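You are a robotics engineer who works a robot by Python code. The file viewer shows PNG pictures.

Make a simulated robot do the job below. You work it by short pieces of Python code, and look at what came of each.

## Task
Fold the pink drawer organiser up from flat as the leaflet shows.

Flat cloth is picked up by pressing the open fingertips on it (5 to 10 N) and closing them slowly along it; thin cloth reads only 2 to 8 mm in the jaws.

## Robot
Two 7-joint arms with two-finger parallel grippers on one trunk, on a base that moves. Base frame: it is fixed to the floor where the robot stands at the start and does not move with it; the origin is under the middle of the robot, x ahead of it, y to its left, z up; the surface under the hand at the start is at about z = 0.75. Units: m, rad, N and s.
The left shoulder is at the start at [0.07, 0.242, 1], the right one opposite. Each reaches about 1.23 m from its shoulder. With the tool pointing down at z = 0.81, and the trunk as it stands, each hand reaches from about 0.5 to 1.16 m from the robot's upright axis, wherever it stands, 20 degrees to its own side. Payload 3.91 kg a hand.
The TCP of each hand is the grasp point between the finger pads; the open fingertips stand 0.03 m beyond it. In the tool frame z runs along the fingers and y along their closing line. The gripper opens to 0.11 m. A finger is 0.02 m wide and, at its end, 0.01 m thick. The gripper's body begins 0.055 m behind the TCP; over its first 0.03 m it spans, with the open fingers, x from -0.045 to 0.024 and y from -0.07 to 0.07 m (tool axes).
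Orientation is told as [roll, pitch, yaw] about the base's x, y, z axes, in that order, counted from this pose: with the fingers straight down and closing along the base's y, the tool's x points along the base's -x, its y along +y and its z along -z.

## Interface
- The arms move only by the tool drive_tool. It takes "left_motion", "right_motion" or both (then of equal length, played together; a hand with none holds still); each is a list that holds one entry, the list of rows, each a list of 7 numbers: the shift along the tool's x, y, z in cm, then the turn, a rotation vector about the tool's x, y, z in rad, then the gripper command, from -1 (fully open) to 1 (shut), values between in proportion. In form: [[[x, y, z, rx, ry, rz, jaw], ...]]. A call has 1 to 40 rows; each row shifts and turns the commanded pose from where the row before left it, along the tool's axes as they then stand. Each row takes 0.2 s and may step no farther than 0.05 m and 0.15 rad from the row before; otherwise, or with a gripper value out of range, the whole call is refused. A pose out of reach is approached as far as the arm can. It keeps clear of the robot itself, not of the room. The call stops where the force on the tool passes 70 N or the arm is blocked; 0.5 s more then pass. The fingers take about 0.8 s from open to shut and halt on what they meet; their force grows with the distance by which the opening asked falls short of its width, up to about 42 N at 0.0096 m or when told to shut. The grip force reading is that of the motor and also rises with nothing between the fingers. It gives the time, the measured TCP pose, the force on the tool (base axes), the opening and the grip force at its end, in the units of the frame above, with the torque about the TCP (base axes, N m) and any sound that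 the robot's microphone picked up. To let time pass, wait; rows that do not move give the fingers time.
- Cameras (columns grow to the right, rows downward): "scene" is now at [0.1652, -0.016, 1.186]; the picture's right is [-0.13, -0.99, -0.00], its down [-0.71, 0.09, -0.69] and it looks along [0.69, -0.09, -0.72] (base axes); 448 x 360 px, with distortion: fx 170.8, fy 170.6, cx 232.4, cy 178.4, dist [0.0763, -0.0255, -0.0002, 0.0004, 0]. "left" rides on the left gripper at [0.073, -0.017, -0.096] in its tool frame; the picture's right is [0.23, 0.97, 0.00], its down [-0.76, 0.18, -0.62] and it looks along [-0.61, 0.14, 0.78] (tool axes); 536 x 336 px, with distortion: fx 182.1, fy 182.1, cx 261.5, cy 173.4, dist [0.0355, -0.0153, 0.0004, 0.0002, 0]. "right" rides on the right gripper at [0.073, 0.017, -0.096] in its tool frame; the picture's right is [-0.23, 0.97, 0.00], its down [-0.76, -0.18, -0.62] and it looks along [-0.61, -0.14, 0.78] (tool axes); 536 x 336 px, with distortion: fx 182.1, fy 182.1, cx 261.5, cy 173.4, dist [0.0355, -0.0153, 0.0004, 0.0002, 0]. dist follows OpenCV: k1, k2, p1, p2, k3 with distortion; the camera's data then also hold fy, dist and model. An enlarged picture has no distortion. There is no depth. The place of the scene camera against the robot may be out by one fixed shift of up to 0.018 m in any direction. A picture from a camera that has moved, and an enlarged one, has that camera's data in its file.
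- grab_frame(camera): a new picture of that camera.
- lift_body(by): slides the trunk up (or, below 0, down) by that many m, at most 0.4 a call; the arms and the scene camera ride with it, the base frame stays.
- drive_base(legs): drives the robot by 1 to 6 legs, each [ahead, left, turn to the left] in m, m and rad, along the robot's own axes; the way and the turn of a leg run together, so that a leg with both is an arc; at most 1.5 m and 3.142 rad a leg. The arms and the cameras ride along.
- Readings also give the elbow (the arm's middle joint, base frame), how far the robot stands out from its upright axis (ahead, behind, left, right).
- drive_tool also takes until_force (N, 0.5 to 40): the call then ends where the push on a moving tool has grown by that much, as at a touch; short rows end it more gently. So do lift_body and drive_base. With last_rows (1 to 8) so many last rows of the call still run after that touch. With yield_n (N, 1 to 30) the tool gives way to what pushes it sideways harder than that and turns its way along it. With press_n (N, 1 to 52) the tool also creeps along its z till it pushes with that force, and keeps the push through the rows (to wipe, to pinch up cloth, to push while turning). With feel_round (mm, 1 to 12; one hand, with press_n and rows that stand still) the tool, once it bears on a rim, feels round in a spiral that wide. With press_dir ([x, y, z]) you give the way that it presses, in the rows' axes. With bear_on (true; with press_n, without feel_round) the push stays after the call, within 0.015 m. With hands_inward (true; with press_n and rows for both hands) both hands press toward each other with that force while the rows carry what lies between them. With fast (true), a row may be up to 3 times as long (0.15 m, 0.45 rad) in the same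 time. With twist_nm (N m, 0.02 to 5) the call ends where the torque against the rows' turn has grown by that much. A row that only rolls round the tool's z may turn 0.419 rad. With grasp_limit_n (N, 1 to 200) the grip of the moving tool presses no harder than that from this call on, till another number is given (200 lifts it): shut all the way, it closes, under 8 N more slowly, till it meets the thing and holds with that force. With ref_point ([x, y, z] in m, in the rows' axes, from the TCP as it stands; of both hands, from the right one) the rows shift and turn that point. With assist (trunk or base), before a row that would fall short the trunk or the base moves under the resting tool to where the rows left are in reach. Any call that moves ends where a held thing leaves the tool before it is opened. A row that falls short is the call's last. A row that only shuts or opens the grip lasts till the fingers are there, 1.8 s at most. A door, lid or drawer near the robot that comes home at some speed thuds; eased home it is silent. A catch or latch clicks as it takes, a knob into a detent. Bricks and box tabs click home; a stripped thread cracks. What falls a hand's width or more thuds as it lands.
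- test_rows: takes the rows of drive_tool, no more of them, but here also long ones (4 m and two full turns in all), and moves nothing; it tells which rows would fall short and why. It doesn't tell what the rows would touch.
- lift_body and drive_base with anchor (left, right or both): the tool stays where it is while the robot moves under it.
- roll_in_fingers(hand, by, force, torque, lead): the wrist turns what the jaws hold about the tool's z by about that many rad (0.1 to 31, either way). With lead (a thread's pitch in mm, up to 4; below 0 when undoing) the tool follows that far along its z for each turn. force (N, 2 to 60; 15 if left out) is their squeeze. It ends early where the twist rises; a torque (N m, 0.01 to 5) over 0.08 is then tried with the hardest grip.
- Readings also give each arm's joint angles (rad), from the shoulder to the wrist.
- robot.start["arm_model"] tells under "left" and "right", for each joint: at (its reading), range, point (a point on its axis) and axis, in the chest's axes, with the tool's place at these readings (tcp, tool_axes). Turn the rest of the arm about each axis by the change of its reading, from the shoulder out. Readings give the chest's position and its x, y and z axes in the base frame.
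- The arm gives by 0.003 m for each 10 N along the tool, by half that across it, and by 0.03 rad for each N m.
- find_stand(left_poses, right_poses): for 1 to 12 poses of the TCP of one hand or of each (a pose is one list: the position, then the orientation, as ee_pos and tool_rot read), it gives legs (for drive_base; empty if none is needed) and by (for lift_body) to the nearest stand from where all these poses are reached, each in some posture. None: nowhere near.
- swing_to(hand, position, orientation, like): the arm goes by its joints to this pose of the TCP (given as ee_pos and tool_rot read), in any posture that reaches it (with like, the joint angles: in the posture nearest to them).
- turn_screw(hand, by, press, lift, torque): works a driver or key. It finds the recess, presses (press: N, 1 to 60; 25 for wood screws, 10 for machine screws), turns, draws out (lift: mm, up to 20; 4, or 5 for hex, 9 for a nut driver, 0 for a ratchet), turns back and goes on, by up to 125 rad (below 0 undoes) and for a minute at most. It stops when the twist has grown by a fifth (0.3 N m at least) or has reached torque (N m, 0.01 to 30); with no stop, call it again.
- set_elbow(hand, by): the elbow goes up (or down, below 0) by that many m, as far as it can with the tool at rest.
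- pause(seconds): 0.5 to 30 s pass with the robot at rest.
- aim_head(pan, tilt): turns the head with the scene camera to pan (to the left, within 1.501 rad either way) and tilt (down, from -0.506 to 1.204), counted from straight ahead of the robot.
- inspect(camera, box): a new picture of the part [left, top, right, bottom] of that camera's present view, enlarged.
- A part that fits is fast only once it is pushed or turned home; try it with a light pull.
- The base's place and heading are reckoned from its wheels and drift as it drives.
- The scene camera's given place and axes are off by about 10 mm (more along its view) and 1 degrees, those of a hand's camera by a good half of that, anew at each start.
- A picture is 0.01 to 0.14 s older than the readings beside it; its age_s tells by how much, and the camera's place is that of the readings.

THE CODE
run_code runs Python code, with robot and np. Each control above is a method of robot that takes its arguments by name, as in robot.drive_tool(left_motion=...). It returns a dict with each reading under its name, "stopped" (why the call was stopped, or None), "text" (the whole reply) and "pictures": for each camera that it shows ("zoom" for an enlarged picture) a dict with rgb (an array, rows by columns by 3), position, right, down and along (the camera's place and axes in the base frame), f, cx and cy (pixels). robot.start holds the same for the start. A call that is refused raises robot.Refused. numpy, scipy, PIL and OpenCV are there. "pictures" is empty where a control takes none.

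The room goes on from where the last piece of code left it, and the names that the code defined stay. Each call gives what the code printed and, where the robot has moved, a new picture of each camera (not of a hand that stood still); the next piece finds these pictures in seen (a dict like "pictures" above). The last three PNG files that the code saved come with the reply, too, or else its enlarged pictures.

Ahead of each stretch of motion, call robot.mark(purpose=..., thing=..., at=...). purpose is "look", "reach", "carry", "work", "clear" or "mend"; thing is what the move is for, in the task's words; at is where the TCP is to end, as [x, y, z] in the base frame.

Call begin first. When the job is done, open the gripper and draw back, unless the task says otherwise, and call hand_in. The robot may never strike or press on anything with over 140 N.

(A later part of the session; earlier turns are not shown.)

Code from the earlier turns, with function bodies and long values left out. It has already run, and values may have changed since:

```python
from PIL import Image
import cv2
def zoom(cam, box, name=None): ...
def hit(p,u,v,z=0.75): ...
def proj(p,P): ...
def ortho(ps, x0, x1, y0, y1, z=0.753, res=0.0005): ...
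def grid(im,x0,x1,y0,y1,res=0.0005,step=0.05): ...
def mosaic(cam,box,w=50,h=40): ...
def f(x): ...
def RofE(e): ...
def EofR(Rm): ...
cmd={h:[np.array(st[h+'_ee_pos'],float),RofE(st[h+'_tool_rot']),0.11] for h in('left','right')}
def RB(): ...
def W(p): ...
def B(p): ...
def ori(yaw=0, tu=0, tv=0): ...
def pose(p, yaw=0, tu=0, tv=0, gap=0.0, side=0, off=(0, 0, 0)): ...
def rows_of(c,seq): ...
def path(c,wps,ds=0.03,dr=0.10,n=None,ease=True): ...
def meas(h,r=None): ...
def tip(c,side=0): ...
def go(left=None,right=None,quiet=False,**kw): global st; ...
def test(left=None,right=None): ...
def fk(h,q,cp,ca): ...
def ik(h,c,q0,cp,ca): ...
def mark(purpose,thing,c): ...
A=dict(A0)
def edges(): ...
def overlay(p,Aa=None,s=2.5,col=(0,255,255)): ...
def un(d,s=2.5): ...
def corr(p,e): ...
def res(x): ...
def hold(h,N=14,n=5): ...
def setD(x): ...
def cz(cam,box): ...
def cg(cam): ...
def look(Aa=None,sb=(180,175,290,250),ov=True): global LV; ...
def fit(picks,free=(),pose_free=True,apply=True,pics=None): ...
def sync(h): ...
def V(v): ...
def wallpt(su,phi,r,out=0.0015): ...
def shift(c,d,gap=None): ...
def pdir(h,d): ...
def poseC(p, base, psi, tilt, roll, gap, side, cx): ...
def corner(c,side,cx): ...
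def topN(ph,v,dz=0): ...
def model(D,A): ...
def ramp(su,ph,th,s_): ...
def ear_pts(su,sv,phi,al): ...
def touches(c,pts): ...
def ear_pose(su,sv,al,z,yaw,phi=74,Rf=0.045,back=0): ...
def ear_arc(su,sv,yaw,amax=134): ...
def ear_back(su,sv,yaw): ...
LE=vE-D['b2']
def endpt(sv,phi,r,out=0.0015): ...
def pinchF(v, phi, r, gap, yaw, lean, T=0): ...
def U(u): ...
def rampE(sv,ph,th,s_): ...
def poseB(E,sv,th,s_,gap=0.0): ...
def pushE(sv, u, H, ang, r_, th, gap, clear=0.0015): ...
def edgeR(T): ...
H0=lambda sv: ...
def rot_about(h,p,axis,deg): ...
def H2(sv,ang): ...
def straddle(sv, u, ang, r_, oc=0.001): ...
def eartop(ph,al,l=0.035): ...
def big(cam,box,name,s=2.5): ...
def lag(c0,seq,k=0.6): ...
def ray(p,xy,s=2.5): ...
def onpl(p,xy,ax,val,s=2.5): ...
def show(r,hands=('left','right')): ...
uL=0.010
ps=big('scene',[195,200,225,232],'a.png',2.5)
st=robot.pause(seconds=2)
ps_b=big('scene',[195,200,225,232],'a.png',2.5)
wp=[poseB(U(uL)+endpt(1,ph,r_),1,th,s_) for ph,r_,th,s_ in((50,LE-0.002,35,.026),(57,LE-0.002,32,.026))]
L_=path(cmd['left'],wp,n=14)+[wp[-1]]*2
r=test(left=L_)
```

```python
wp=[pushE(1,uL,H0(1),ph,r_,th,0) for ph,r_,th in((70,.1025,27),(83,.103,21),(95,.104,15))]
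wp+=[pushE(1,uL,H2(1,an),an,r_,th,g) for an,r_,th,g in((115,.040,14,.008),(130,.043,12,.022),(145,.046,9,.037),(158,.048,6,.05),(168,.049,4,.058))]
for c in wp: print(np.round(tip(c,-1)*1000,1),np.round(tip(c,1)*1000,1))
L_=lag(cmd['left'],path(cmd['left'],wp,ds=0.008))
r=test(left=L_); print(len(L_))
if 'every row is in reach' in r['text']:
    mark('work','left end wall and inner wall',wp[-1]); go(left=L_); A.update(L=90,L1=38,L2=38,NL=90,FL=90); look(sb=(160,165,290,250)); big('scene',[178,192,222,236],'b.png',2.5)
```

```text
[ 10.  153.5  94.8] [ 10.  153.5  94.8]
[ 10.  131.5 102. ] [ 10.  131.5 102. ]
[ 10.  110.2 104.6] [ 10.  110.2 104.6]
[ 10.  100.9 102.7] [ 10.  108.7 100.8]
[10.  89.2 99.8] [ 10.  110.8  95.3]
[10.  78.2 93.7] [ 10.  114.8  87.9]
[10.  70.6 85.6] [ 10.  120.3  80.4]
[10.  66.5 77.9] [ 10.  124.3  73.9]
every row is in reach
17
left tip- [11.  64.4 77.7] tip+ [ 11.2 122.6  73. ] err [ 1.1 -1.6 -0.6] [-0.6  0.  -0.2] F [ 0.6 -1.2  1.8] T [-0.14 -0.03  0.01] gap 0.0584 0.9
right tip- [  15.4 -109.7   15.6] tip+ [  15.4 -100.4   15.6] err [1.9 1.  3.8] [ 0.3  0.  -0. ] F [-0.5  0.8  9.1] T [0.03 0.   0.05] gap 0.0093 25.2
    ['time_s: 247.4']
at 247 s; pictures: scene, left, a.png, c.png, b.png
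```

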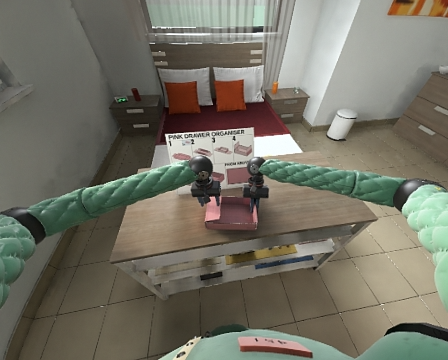

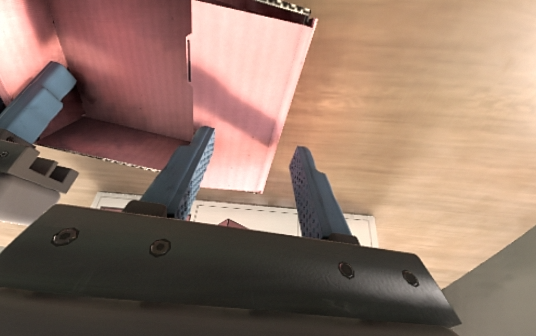

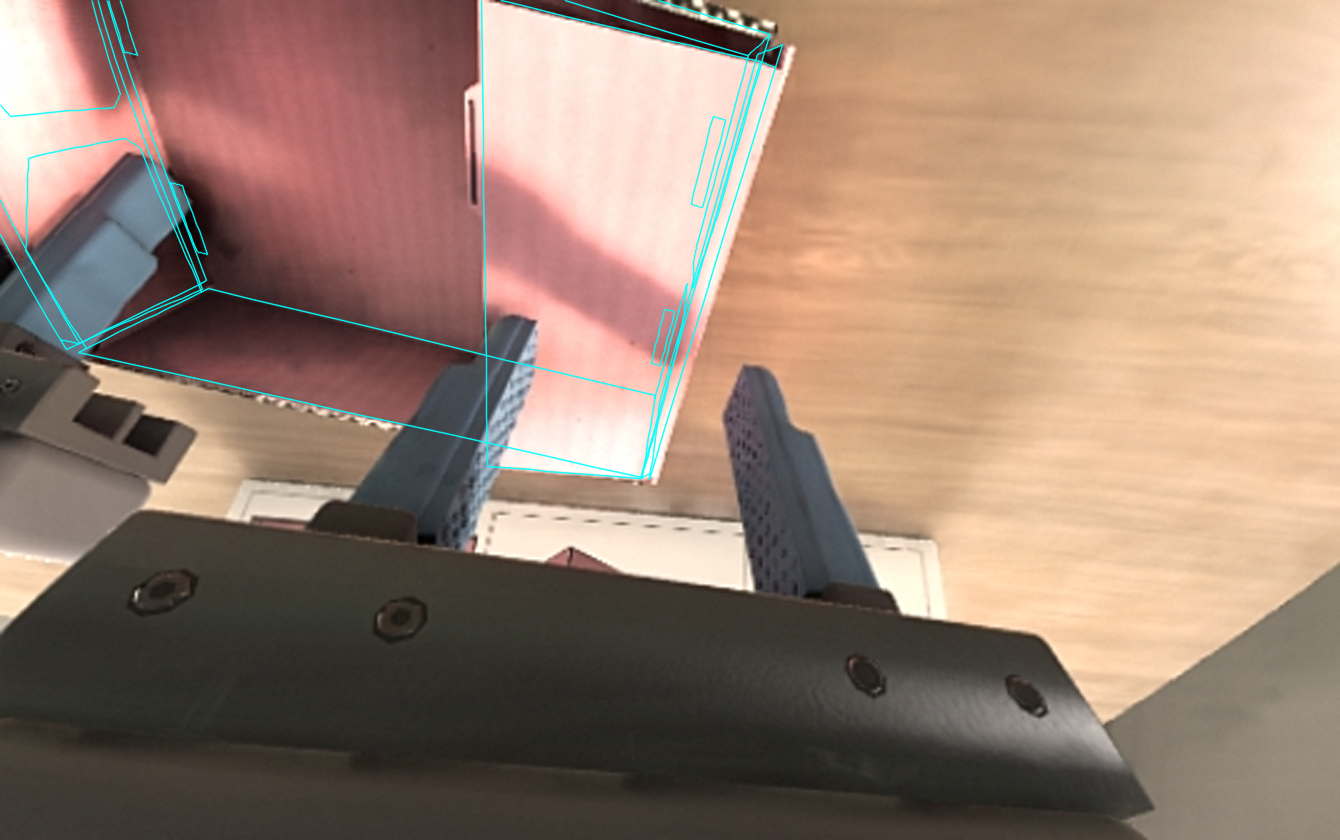

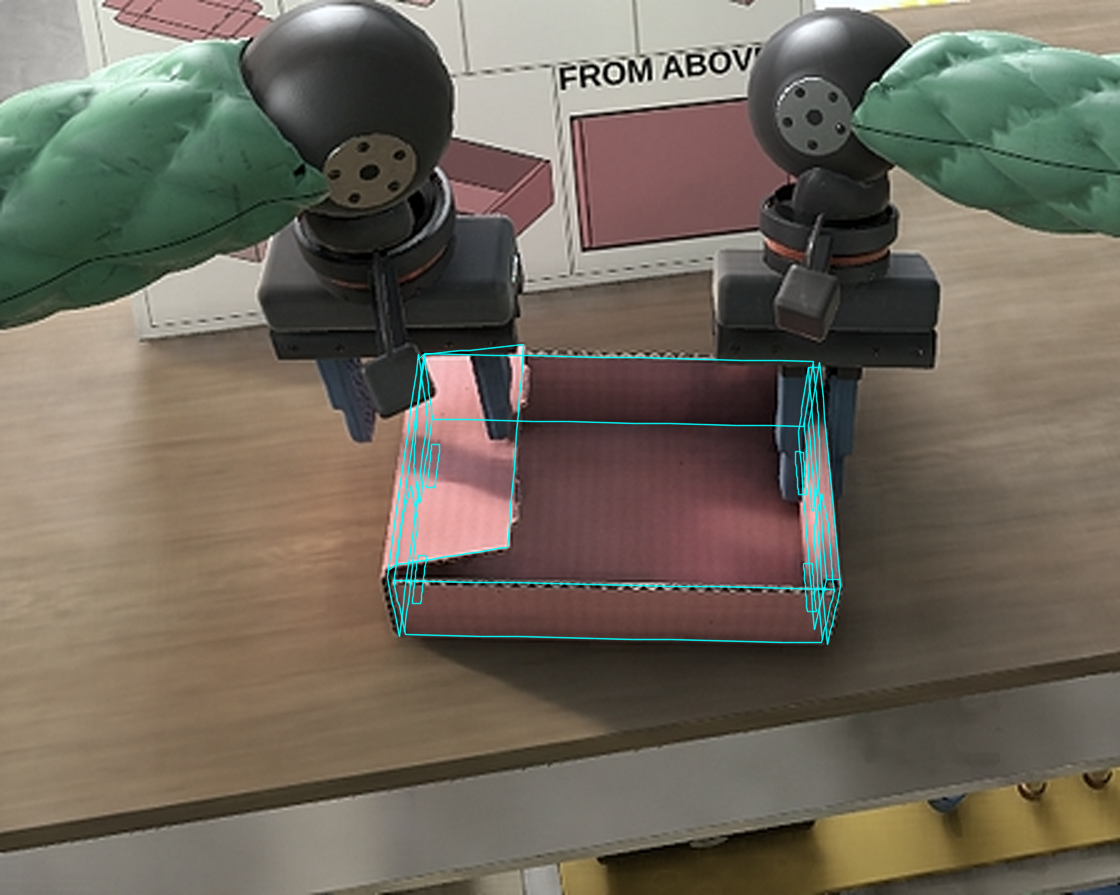

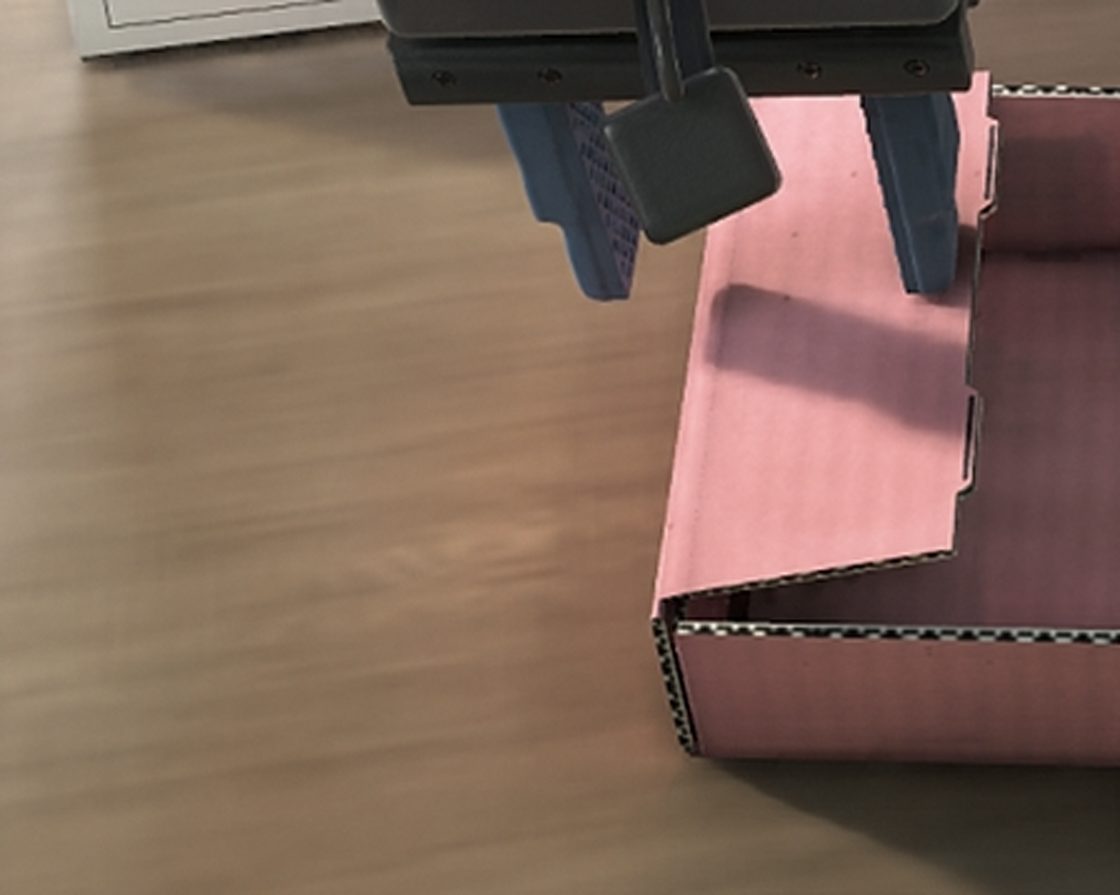

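```python
wp=[straddle(1,uL,an,r_,oc) for an,r_,oc in((184,.039,.011),(195,.039,.008),(208,.039,.003),(222,.039,.001),(236,.039,.0005),(250,.040,.0005))]
for c in wp: print(np.round(tip(c,-1)*1000,1),np.round(tip(c,1)*1000,1),round(c[2],4))
L_=lag(cmd['left'],path(cmd['left'],wp,ds=0.005))
r=test(left=L_); print(len(L_))
if 'every row is in reach' in r['text']:
    mark('work','left inner wall',wp[-1]); go(left=L_); A.update(L=90,L1=70,L2=90); look(sb=(160,165,290,250)); big('left',[190,0,370,190],'b.png',2.5); big('scene',[190,195,226,236],'c.png',2.5)
```

```text
[10.  64.4 65.1] [ 10.  120.7  65.1] 0.0562
[10.  65.  57.2] [ 10.  117.7  57.2] 0.0527
[10.  67.5 48.3] [ 10.  112.7  48.3] 0.0452
[10.  72.3 39.6] [ 10.  110.7  39.6] 0.0384
[10.  78.9 32.3] [ 10.  110.2  32.3] 0.0312
[10.  86.7 26. ] [ 10.  110.2  26. ] 0.0234
every row is in reach
13
left tip- [13.4 86.4 26.8] tip+ [ 13.4 110.2  26.8] err [ 3.5 -0.1  0.8] [-0.   0.1 -0.2] F [0.3 0.2 3.6] T [ 0.04  0.03 -0.02] gap 0.0238 1.5
right tip- [  15.6 -109.4   16.2] tip+ [  15.6 -100.1   16.2] err [2.  1.3 4.4] [ 0.3  0.  -0. ] F [-0.4 -0.9  8.6] T [0.04 0.01 0.04] gap 0.0093 24.8
    ['time_s: 250.9']
at 251 s; pictures: scene, left, a.png, b.png, c.png
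```

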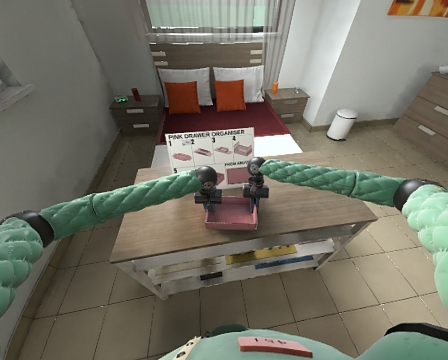

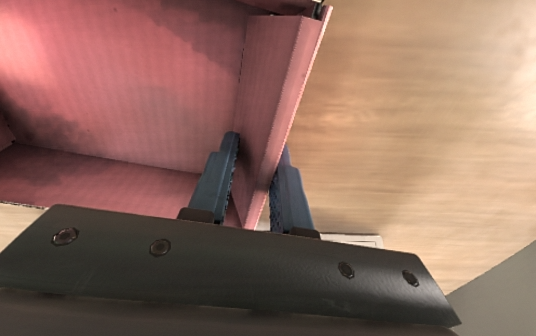

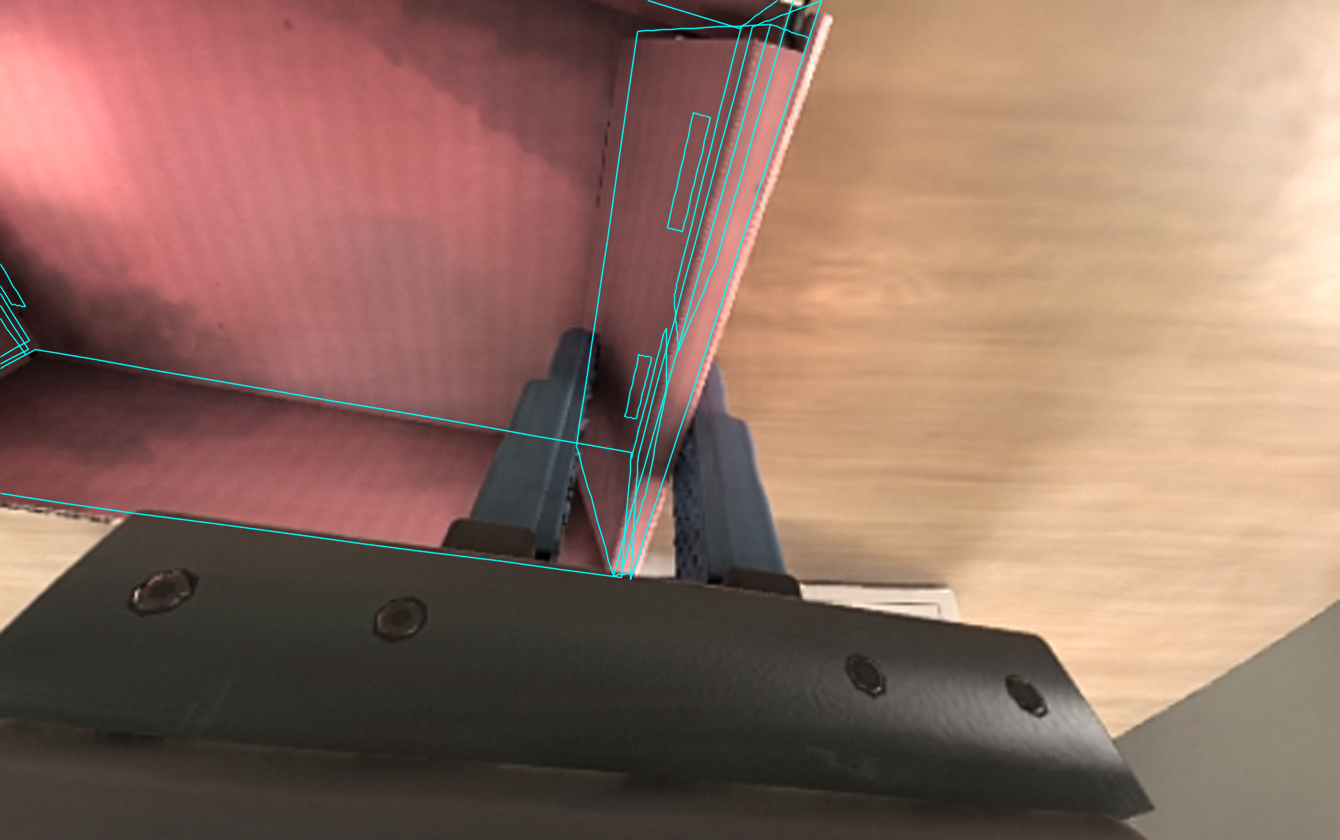

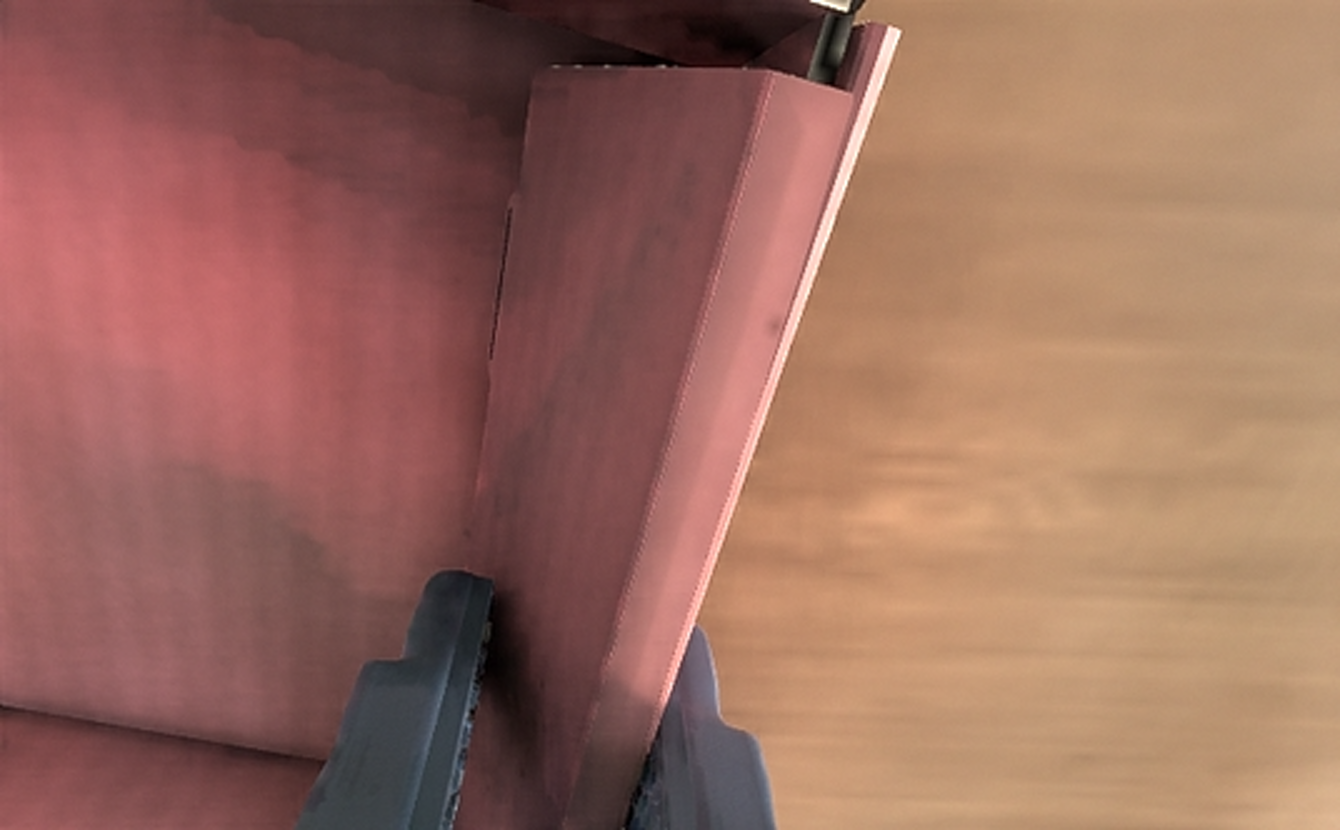

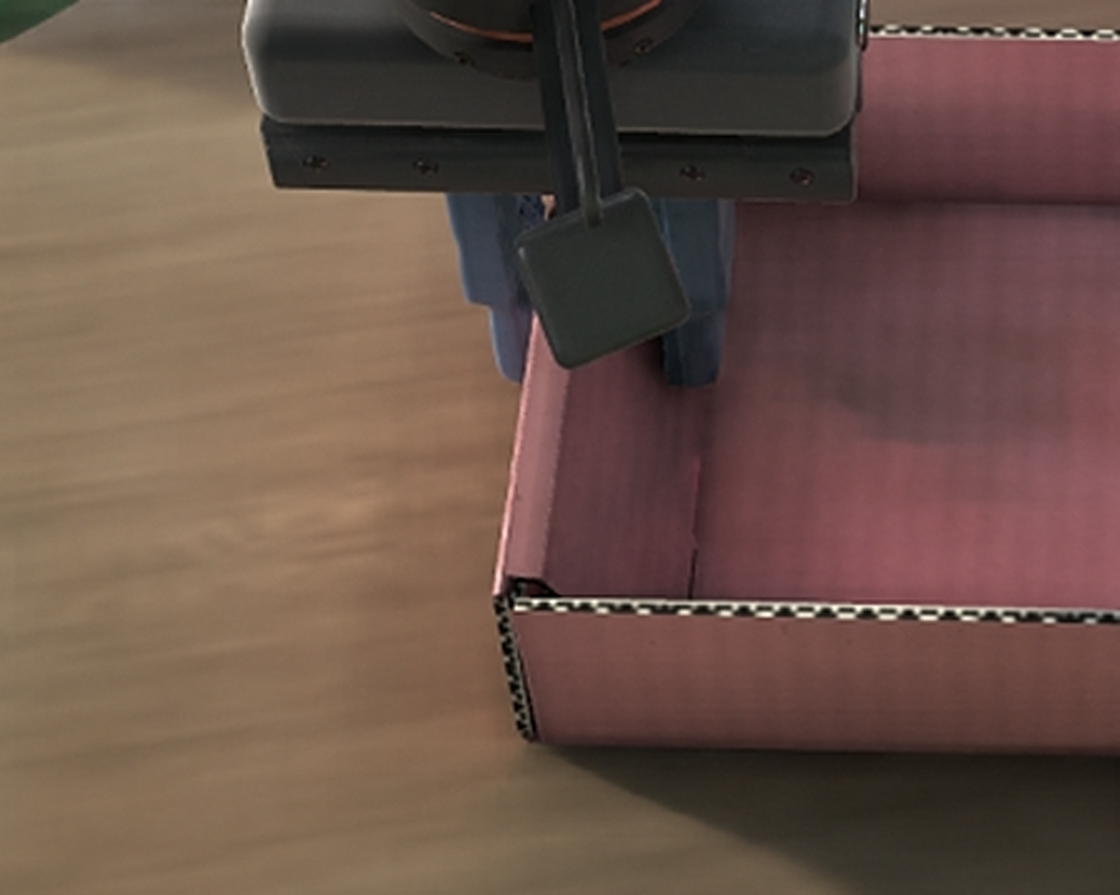

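```python
seq=[pose([uL+0.001,0.1102,z],0,0,0,g,1) for g,z in((0.0198,0.0245),(0.016,0.0232),(0.0125,0.0222),(0.0085,0.0215))]
seq[-1]=shift(seq[-1],[0,-0.0005,0])
# arm one row ahead of the fingers
G=[cmd['left'][2]]+[s[2] for s in seq]
L_=[[s[0],s[1],G[i]] for i,s in enumerate(seq)]+[seq[-1]]*3
mark('work','left inner wall',seq[-1]); r=go(left=L_); print(r['text'])
big('left',[190,0,370,190],'a.png',2.5); pl=big('left',[255,0,345,110],'b.png',2.5); ps=big('scene',[198,212,218,232],'c.png',2.5)
```

```text
left tip- [12.6 92.3 25.8] tip+ [ 12.7 108.6  25.3] err [ 1.7 -4.2  4. ] [-1.6  0.4 -0.3] Fm [-0.4 -6.6 13.1] T [-0.74  0.11  0.04] gap 0.0163 27.6
right tip- [  15.6 -109.4   16. ] tip+ [  15.6 -100.1   16.1] err [2.  1.3 4.3] [ 0.3  0.  -0. ] Fm [-0.   0.9  8.5] T [ 0.01 -0.01 -0.02] gap 0.0093 24.7
    ['time_s: 252.4']
time_s: 252.4
left_ee_pos: [0.6133, 0.0373, 0.8032]
left_tool_rot: [-0.028, 0.002, -0.153]
left_contact_force: [-1.1, -7.5, 13.6]
left_mean force: [-1.37, -6.43, 13.11]
left_torque: [-0.72, 0.22, 0.04]
left_finger_gap: 0.0163
left_finger_force: 27.6
left_joint angles: [0.929, 0.604, -1.363, 1.983, 1.031, -1.585, 1.157]
left_elbow: [0.4496, 0.5187, 0.9944]
right_ee_pos: [0.5995, -0.169, 0.7903]
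right_tool_rot: [0.005, 0.484, -0.143]
right_contact_force: [-0.2, -0.8, 9.0]
right_mean force: [0.1, 0.86, 8.46]
right_torque: [0.01, -0.01, -0.02]
right_finger_gap: 0.0093
right_finger_force: 24.7
right_joint angles: [0.946, 0.778, -1.361, 1.854, 1.529, -1.637, 1.19]
right_elbow: [0.4081, -0.5971, 1.034]
left joints allow a turn about the tool's z of: [4.363, -2.269]
trunk travel left (down, up): [-0.713, 0.227]
robot x, y, heading: [0.0022, 0.0003, 0.001]
stands out: [0.757, 0.27, 0.602, 0.686]
chest position: [0.0106, -0.0017, 1.2677]
chest axes: [[1.0, -0.0001, -0.0074], [0.0001, 1.0, 0.0013], [0.0074, -0.0013, 1.0]]
head pan, tilt: [-0.131, 0.792]
at 252 s; pictures: scene, left, a.png, b.png, c.png
```

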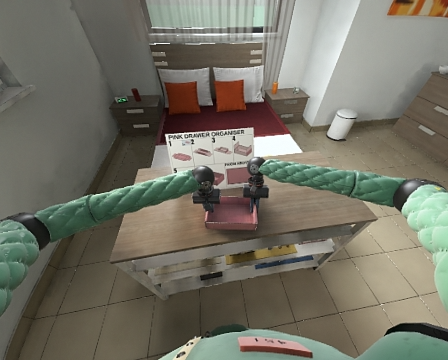

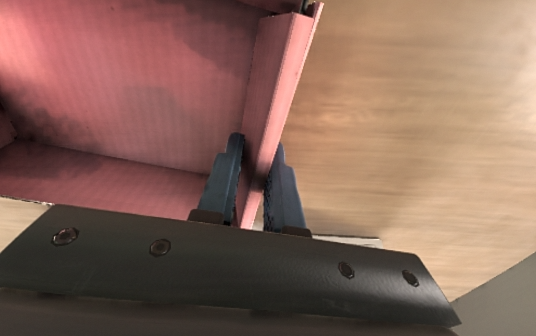

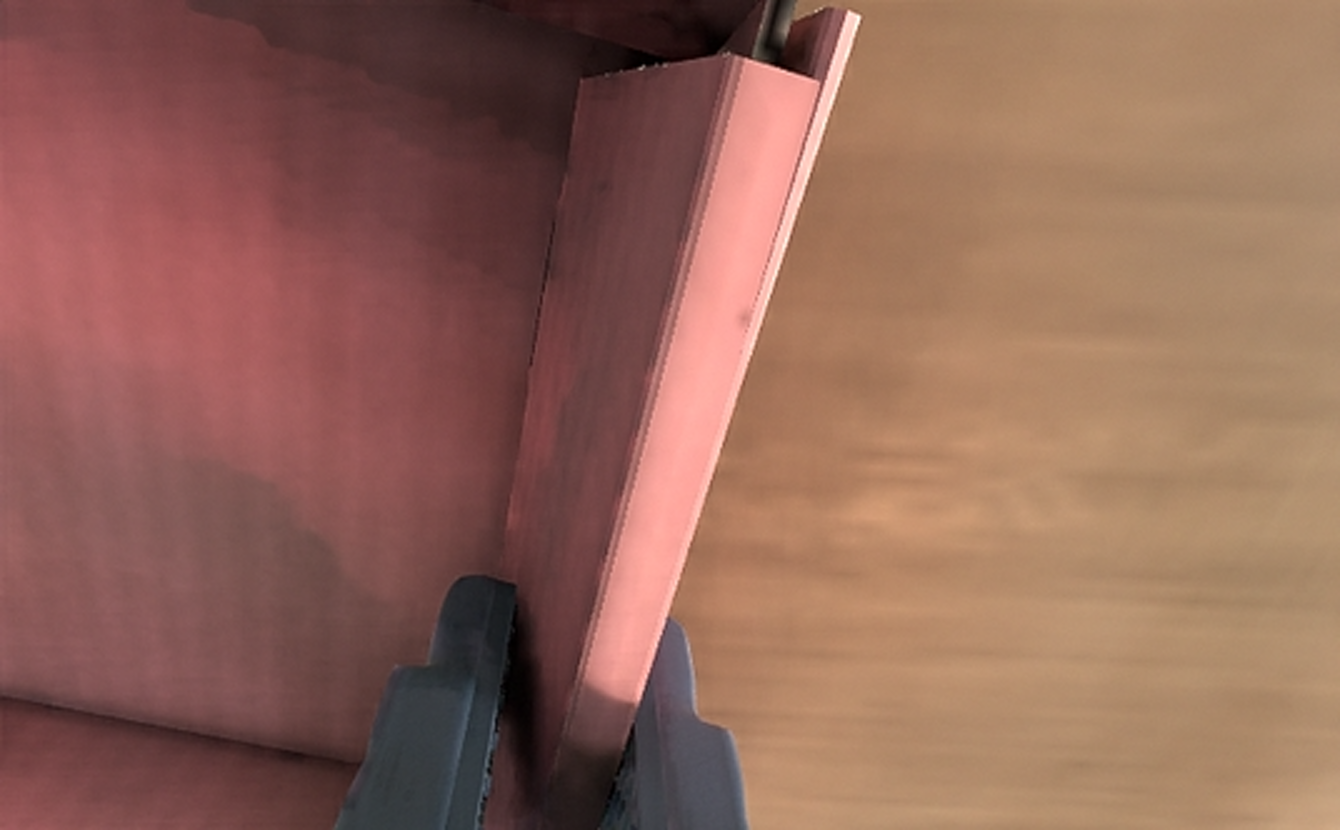

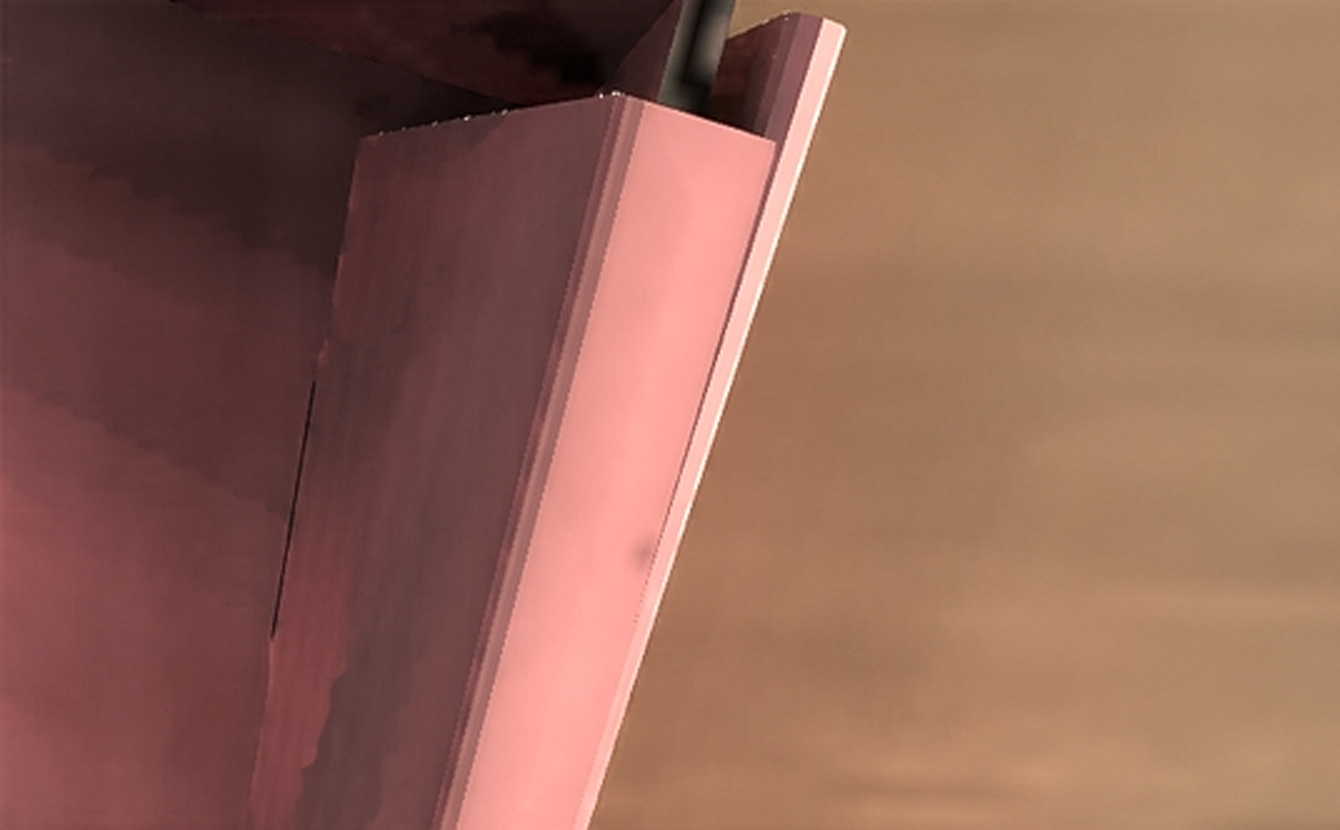

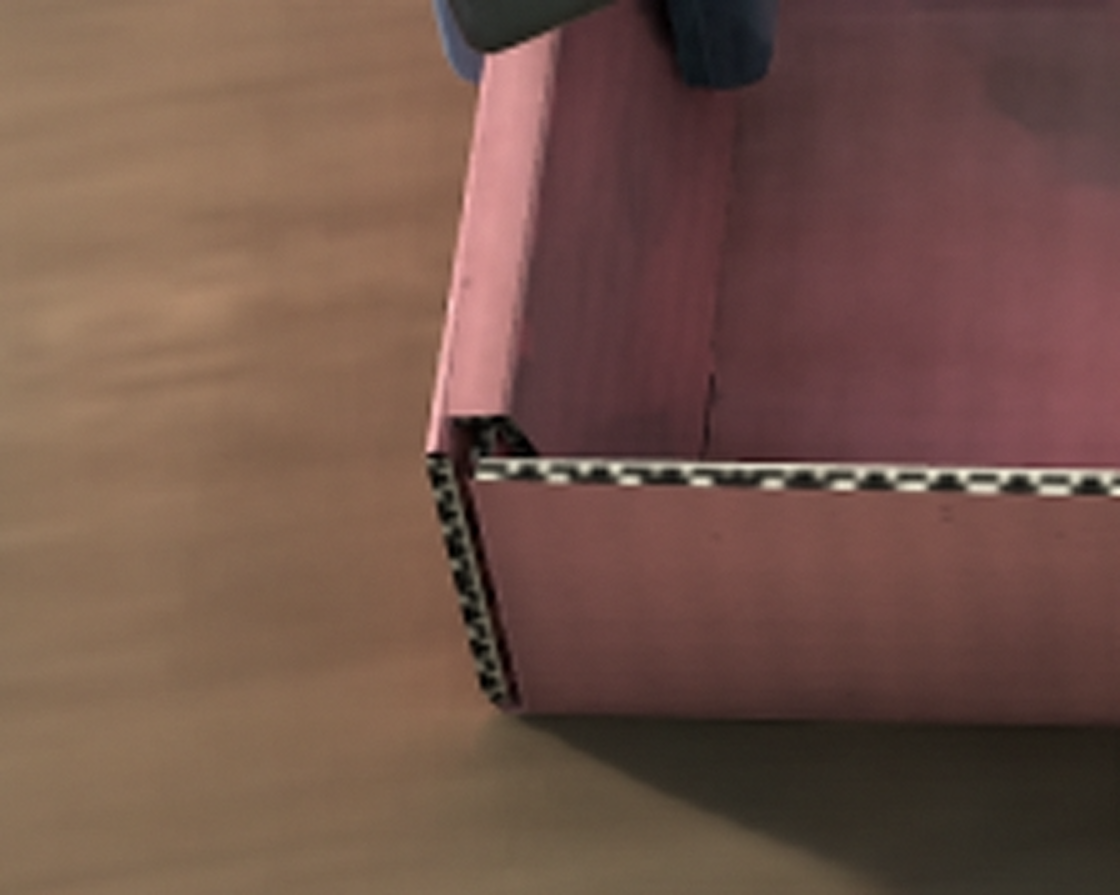

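```python
c=pose([uL+0.001,0.1097,0.027],0,0,-3,0.0085,1)
mark('work','left inner wall',c); r=go(left=path(cmd['left'],[c],n=4)+[c]*4); print(r['text'].split('\n')[-3:])
big('left',[190,0,370,190],'a.png',2.5); pl=big('left',[255,0,345,110],'b.png',2.5); ps=big('scene',[198,212,218,232],'c.png',2.5)
```

```text
left tip- [11.7 99.5 25.7] tip+ [ 11.8 110.   25.2] err [ 0.7 -0.8 -1.8] [ 0.1 -0.1 -0.3] Fm [ 0.2 -2.2 -1.1] T [ 0.23 -0.13  0.  ] gap 0.0105 9.6
right tip- [  15.5 -109.6   15.8] tip+ [  15.5 -100.3   15.9] err [2.  1.1 4.1] [ 0.3  0.  -0. ] Fm [-0.4  1.9  8.4] T [ 0.03 -0.01 -0.03] gap 0.0093 24.7
    ['time_s: 254.1']
['chest position: [0.012, -0.0012, 1.2672]', 'chest axes: [[1.0, 0.0, -0.0085], [0.0, 1.0, 0.0007], [0.0085, -0.0007, 1.0]]', 'head pan, tilt: [-0.131, 0.792]']
at 254 s; pictures: scene, left, a.png, b.png, c.png
```

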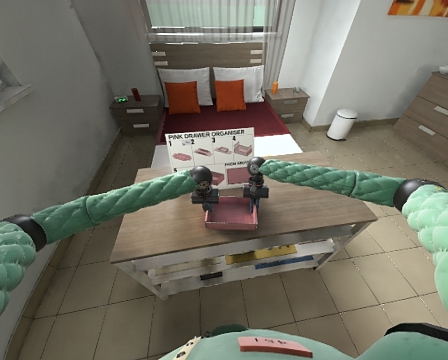

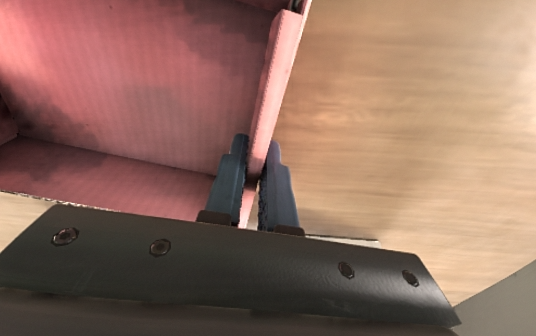

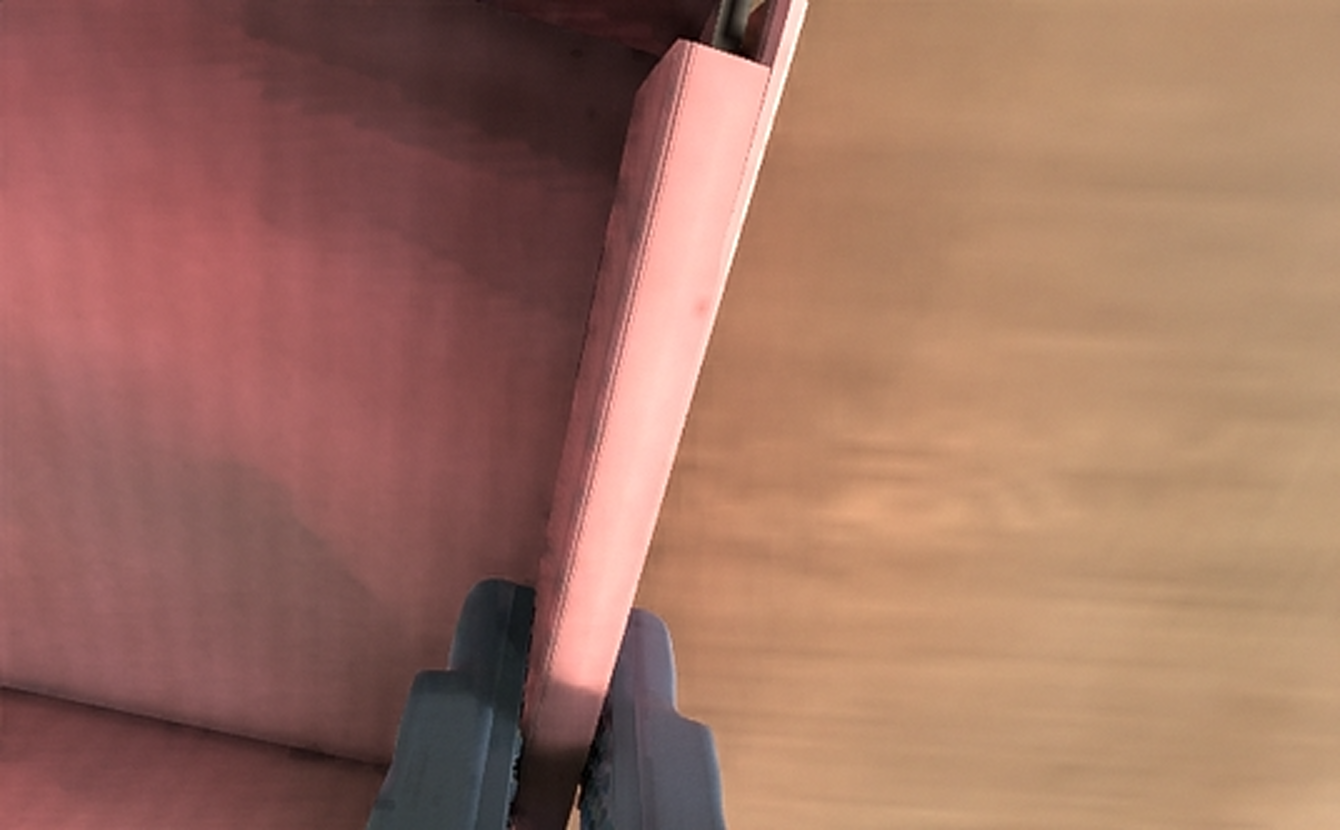

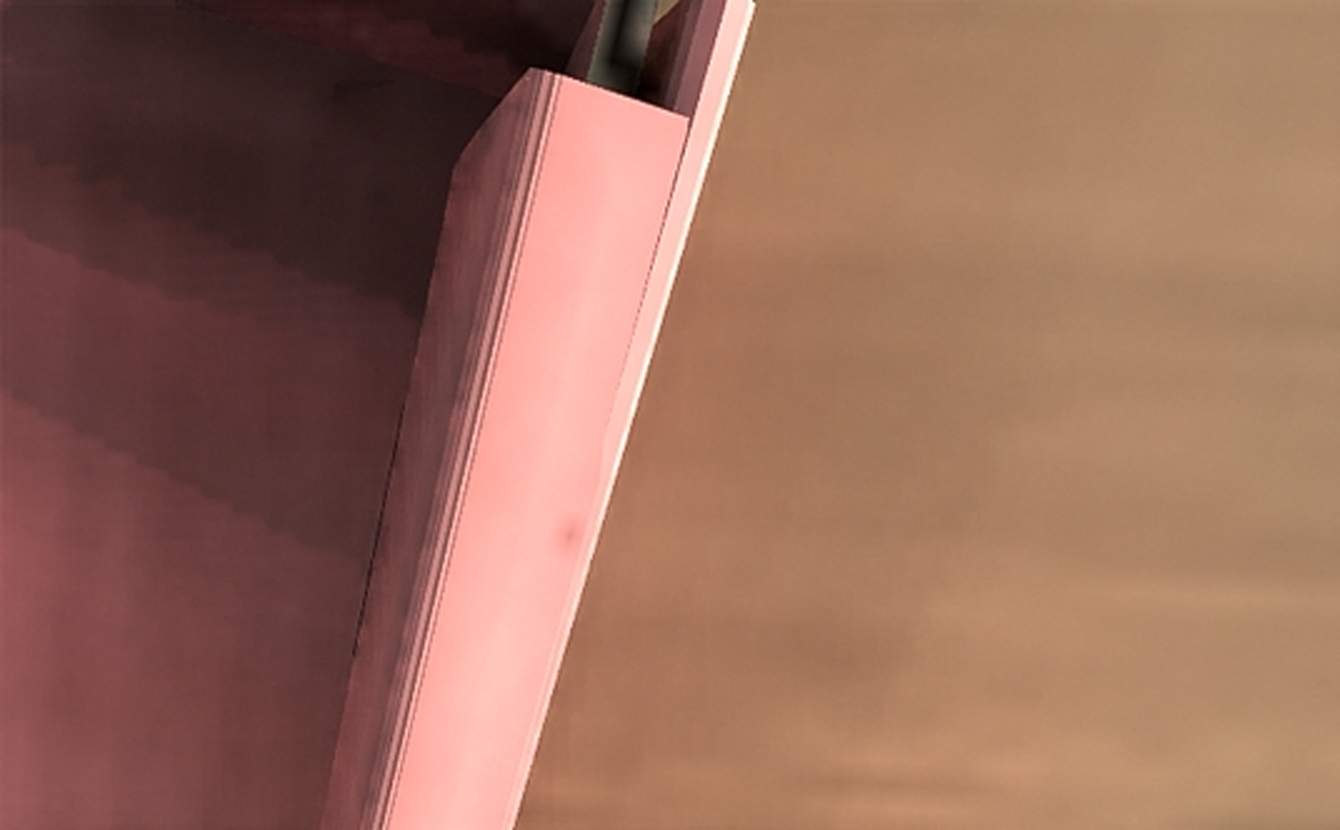

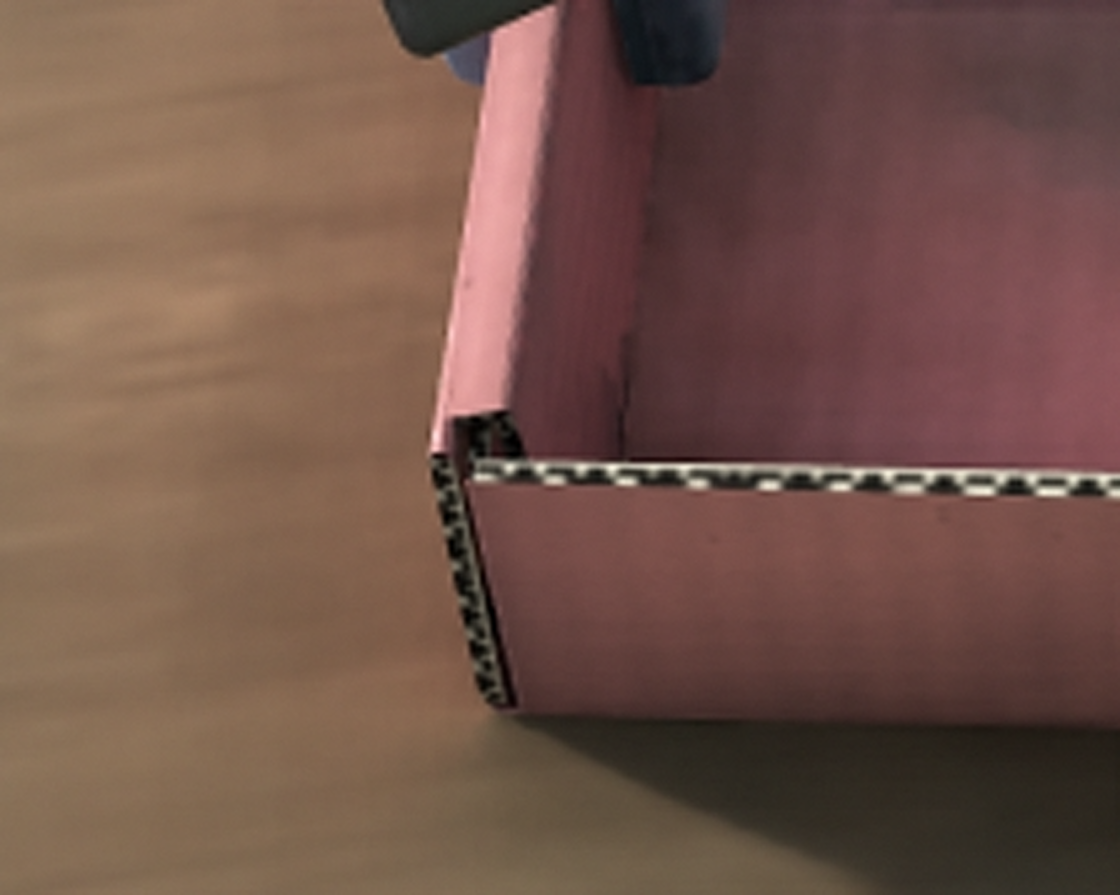

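```python
c1=pose([uL+0.001,0.1068,0.026],0,0,1,0.005,0); c2=shift(c1,[0,0.0012,-0.009])
mark('work','left inner wall',c2)
p1=[[p[0],p[1],0.005] for p in path(cmd['left'],[c1],n=4)]
r=go(left=p1+[c1]+path(c1,[c2],n=4)+[c2]*3)
big('left',[190,0,370,190],'a.png',2.5); pl=big('left',[255,0,345,110],'b.png',2.5); ps=big('scene',[198,212,218,232],'c.png',2.5)
```

```text
left tip- [ 13.2 101.1  25. ] tip+ [ 13.2 110.1  25.1] err [ 2.2 -2.1  8. ] [-0.6  0.1 -0.1] Fm [ 1.1 -3.9 19.2] T [-0.15  0.08  0.06] gap 0.009 18.9
right tip- [  15.5 -109.6   16. ] tip+ [  15.5 -100.3   16. ] err [2.  1.1 4.2] [ 0.3  0.  -0. ] Fm [0.7 2.9 8.9] T [ 0.02 -0.18 -0.05] gap 0.0093 25.0
    ['time_s: 256.6', 'heard: click, click']
EXTRA {'heard': 'click, click'}
at 257 s; pictures: scene, left, a.png, b.png, c.png
```

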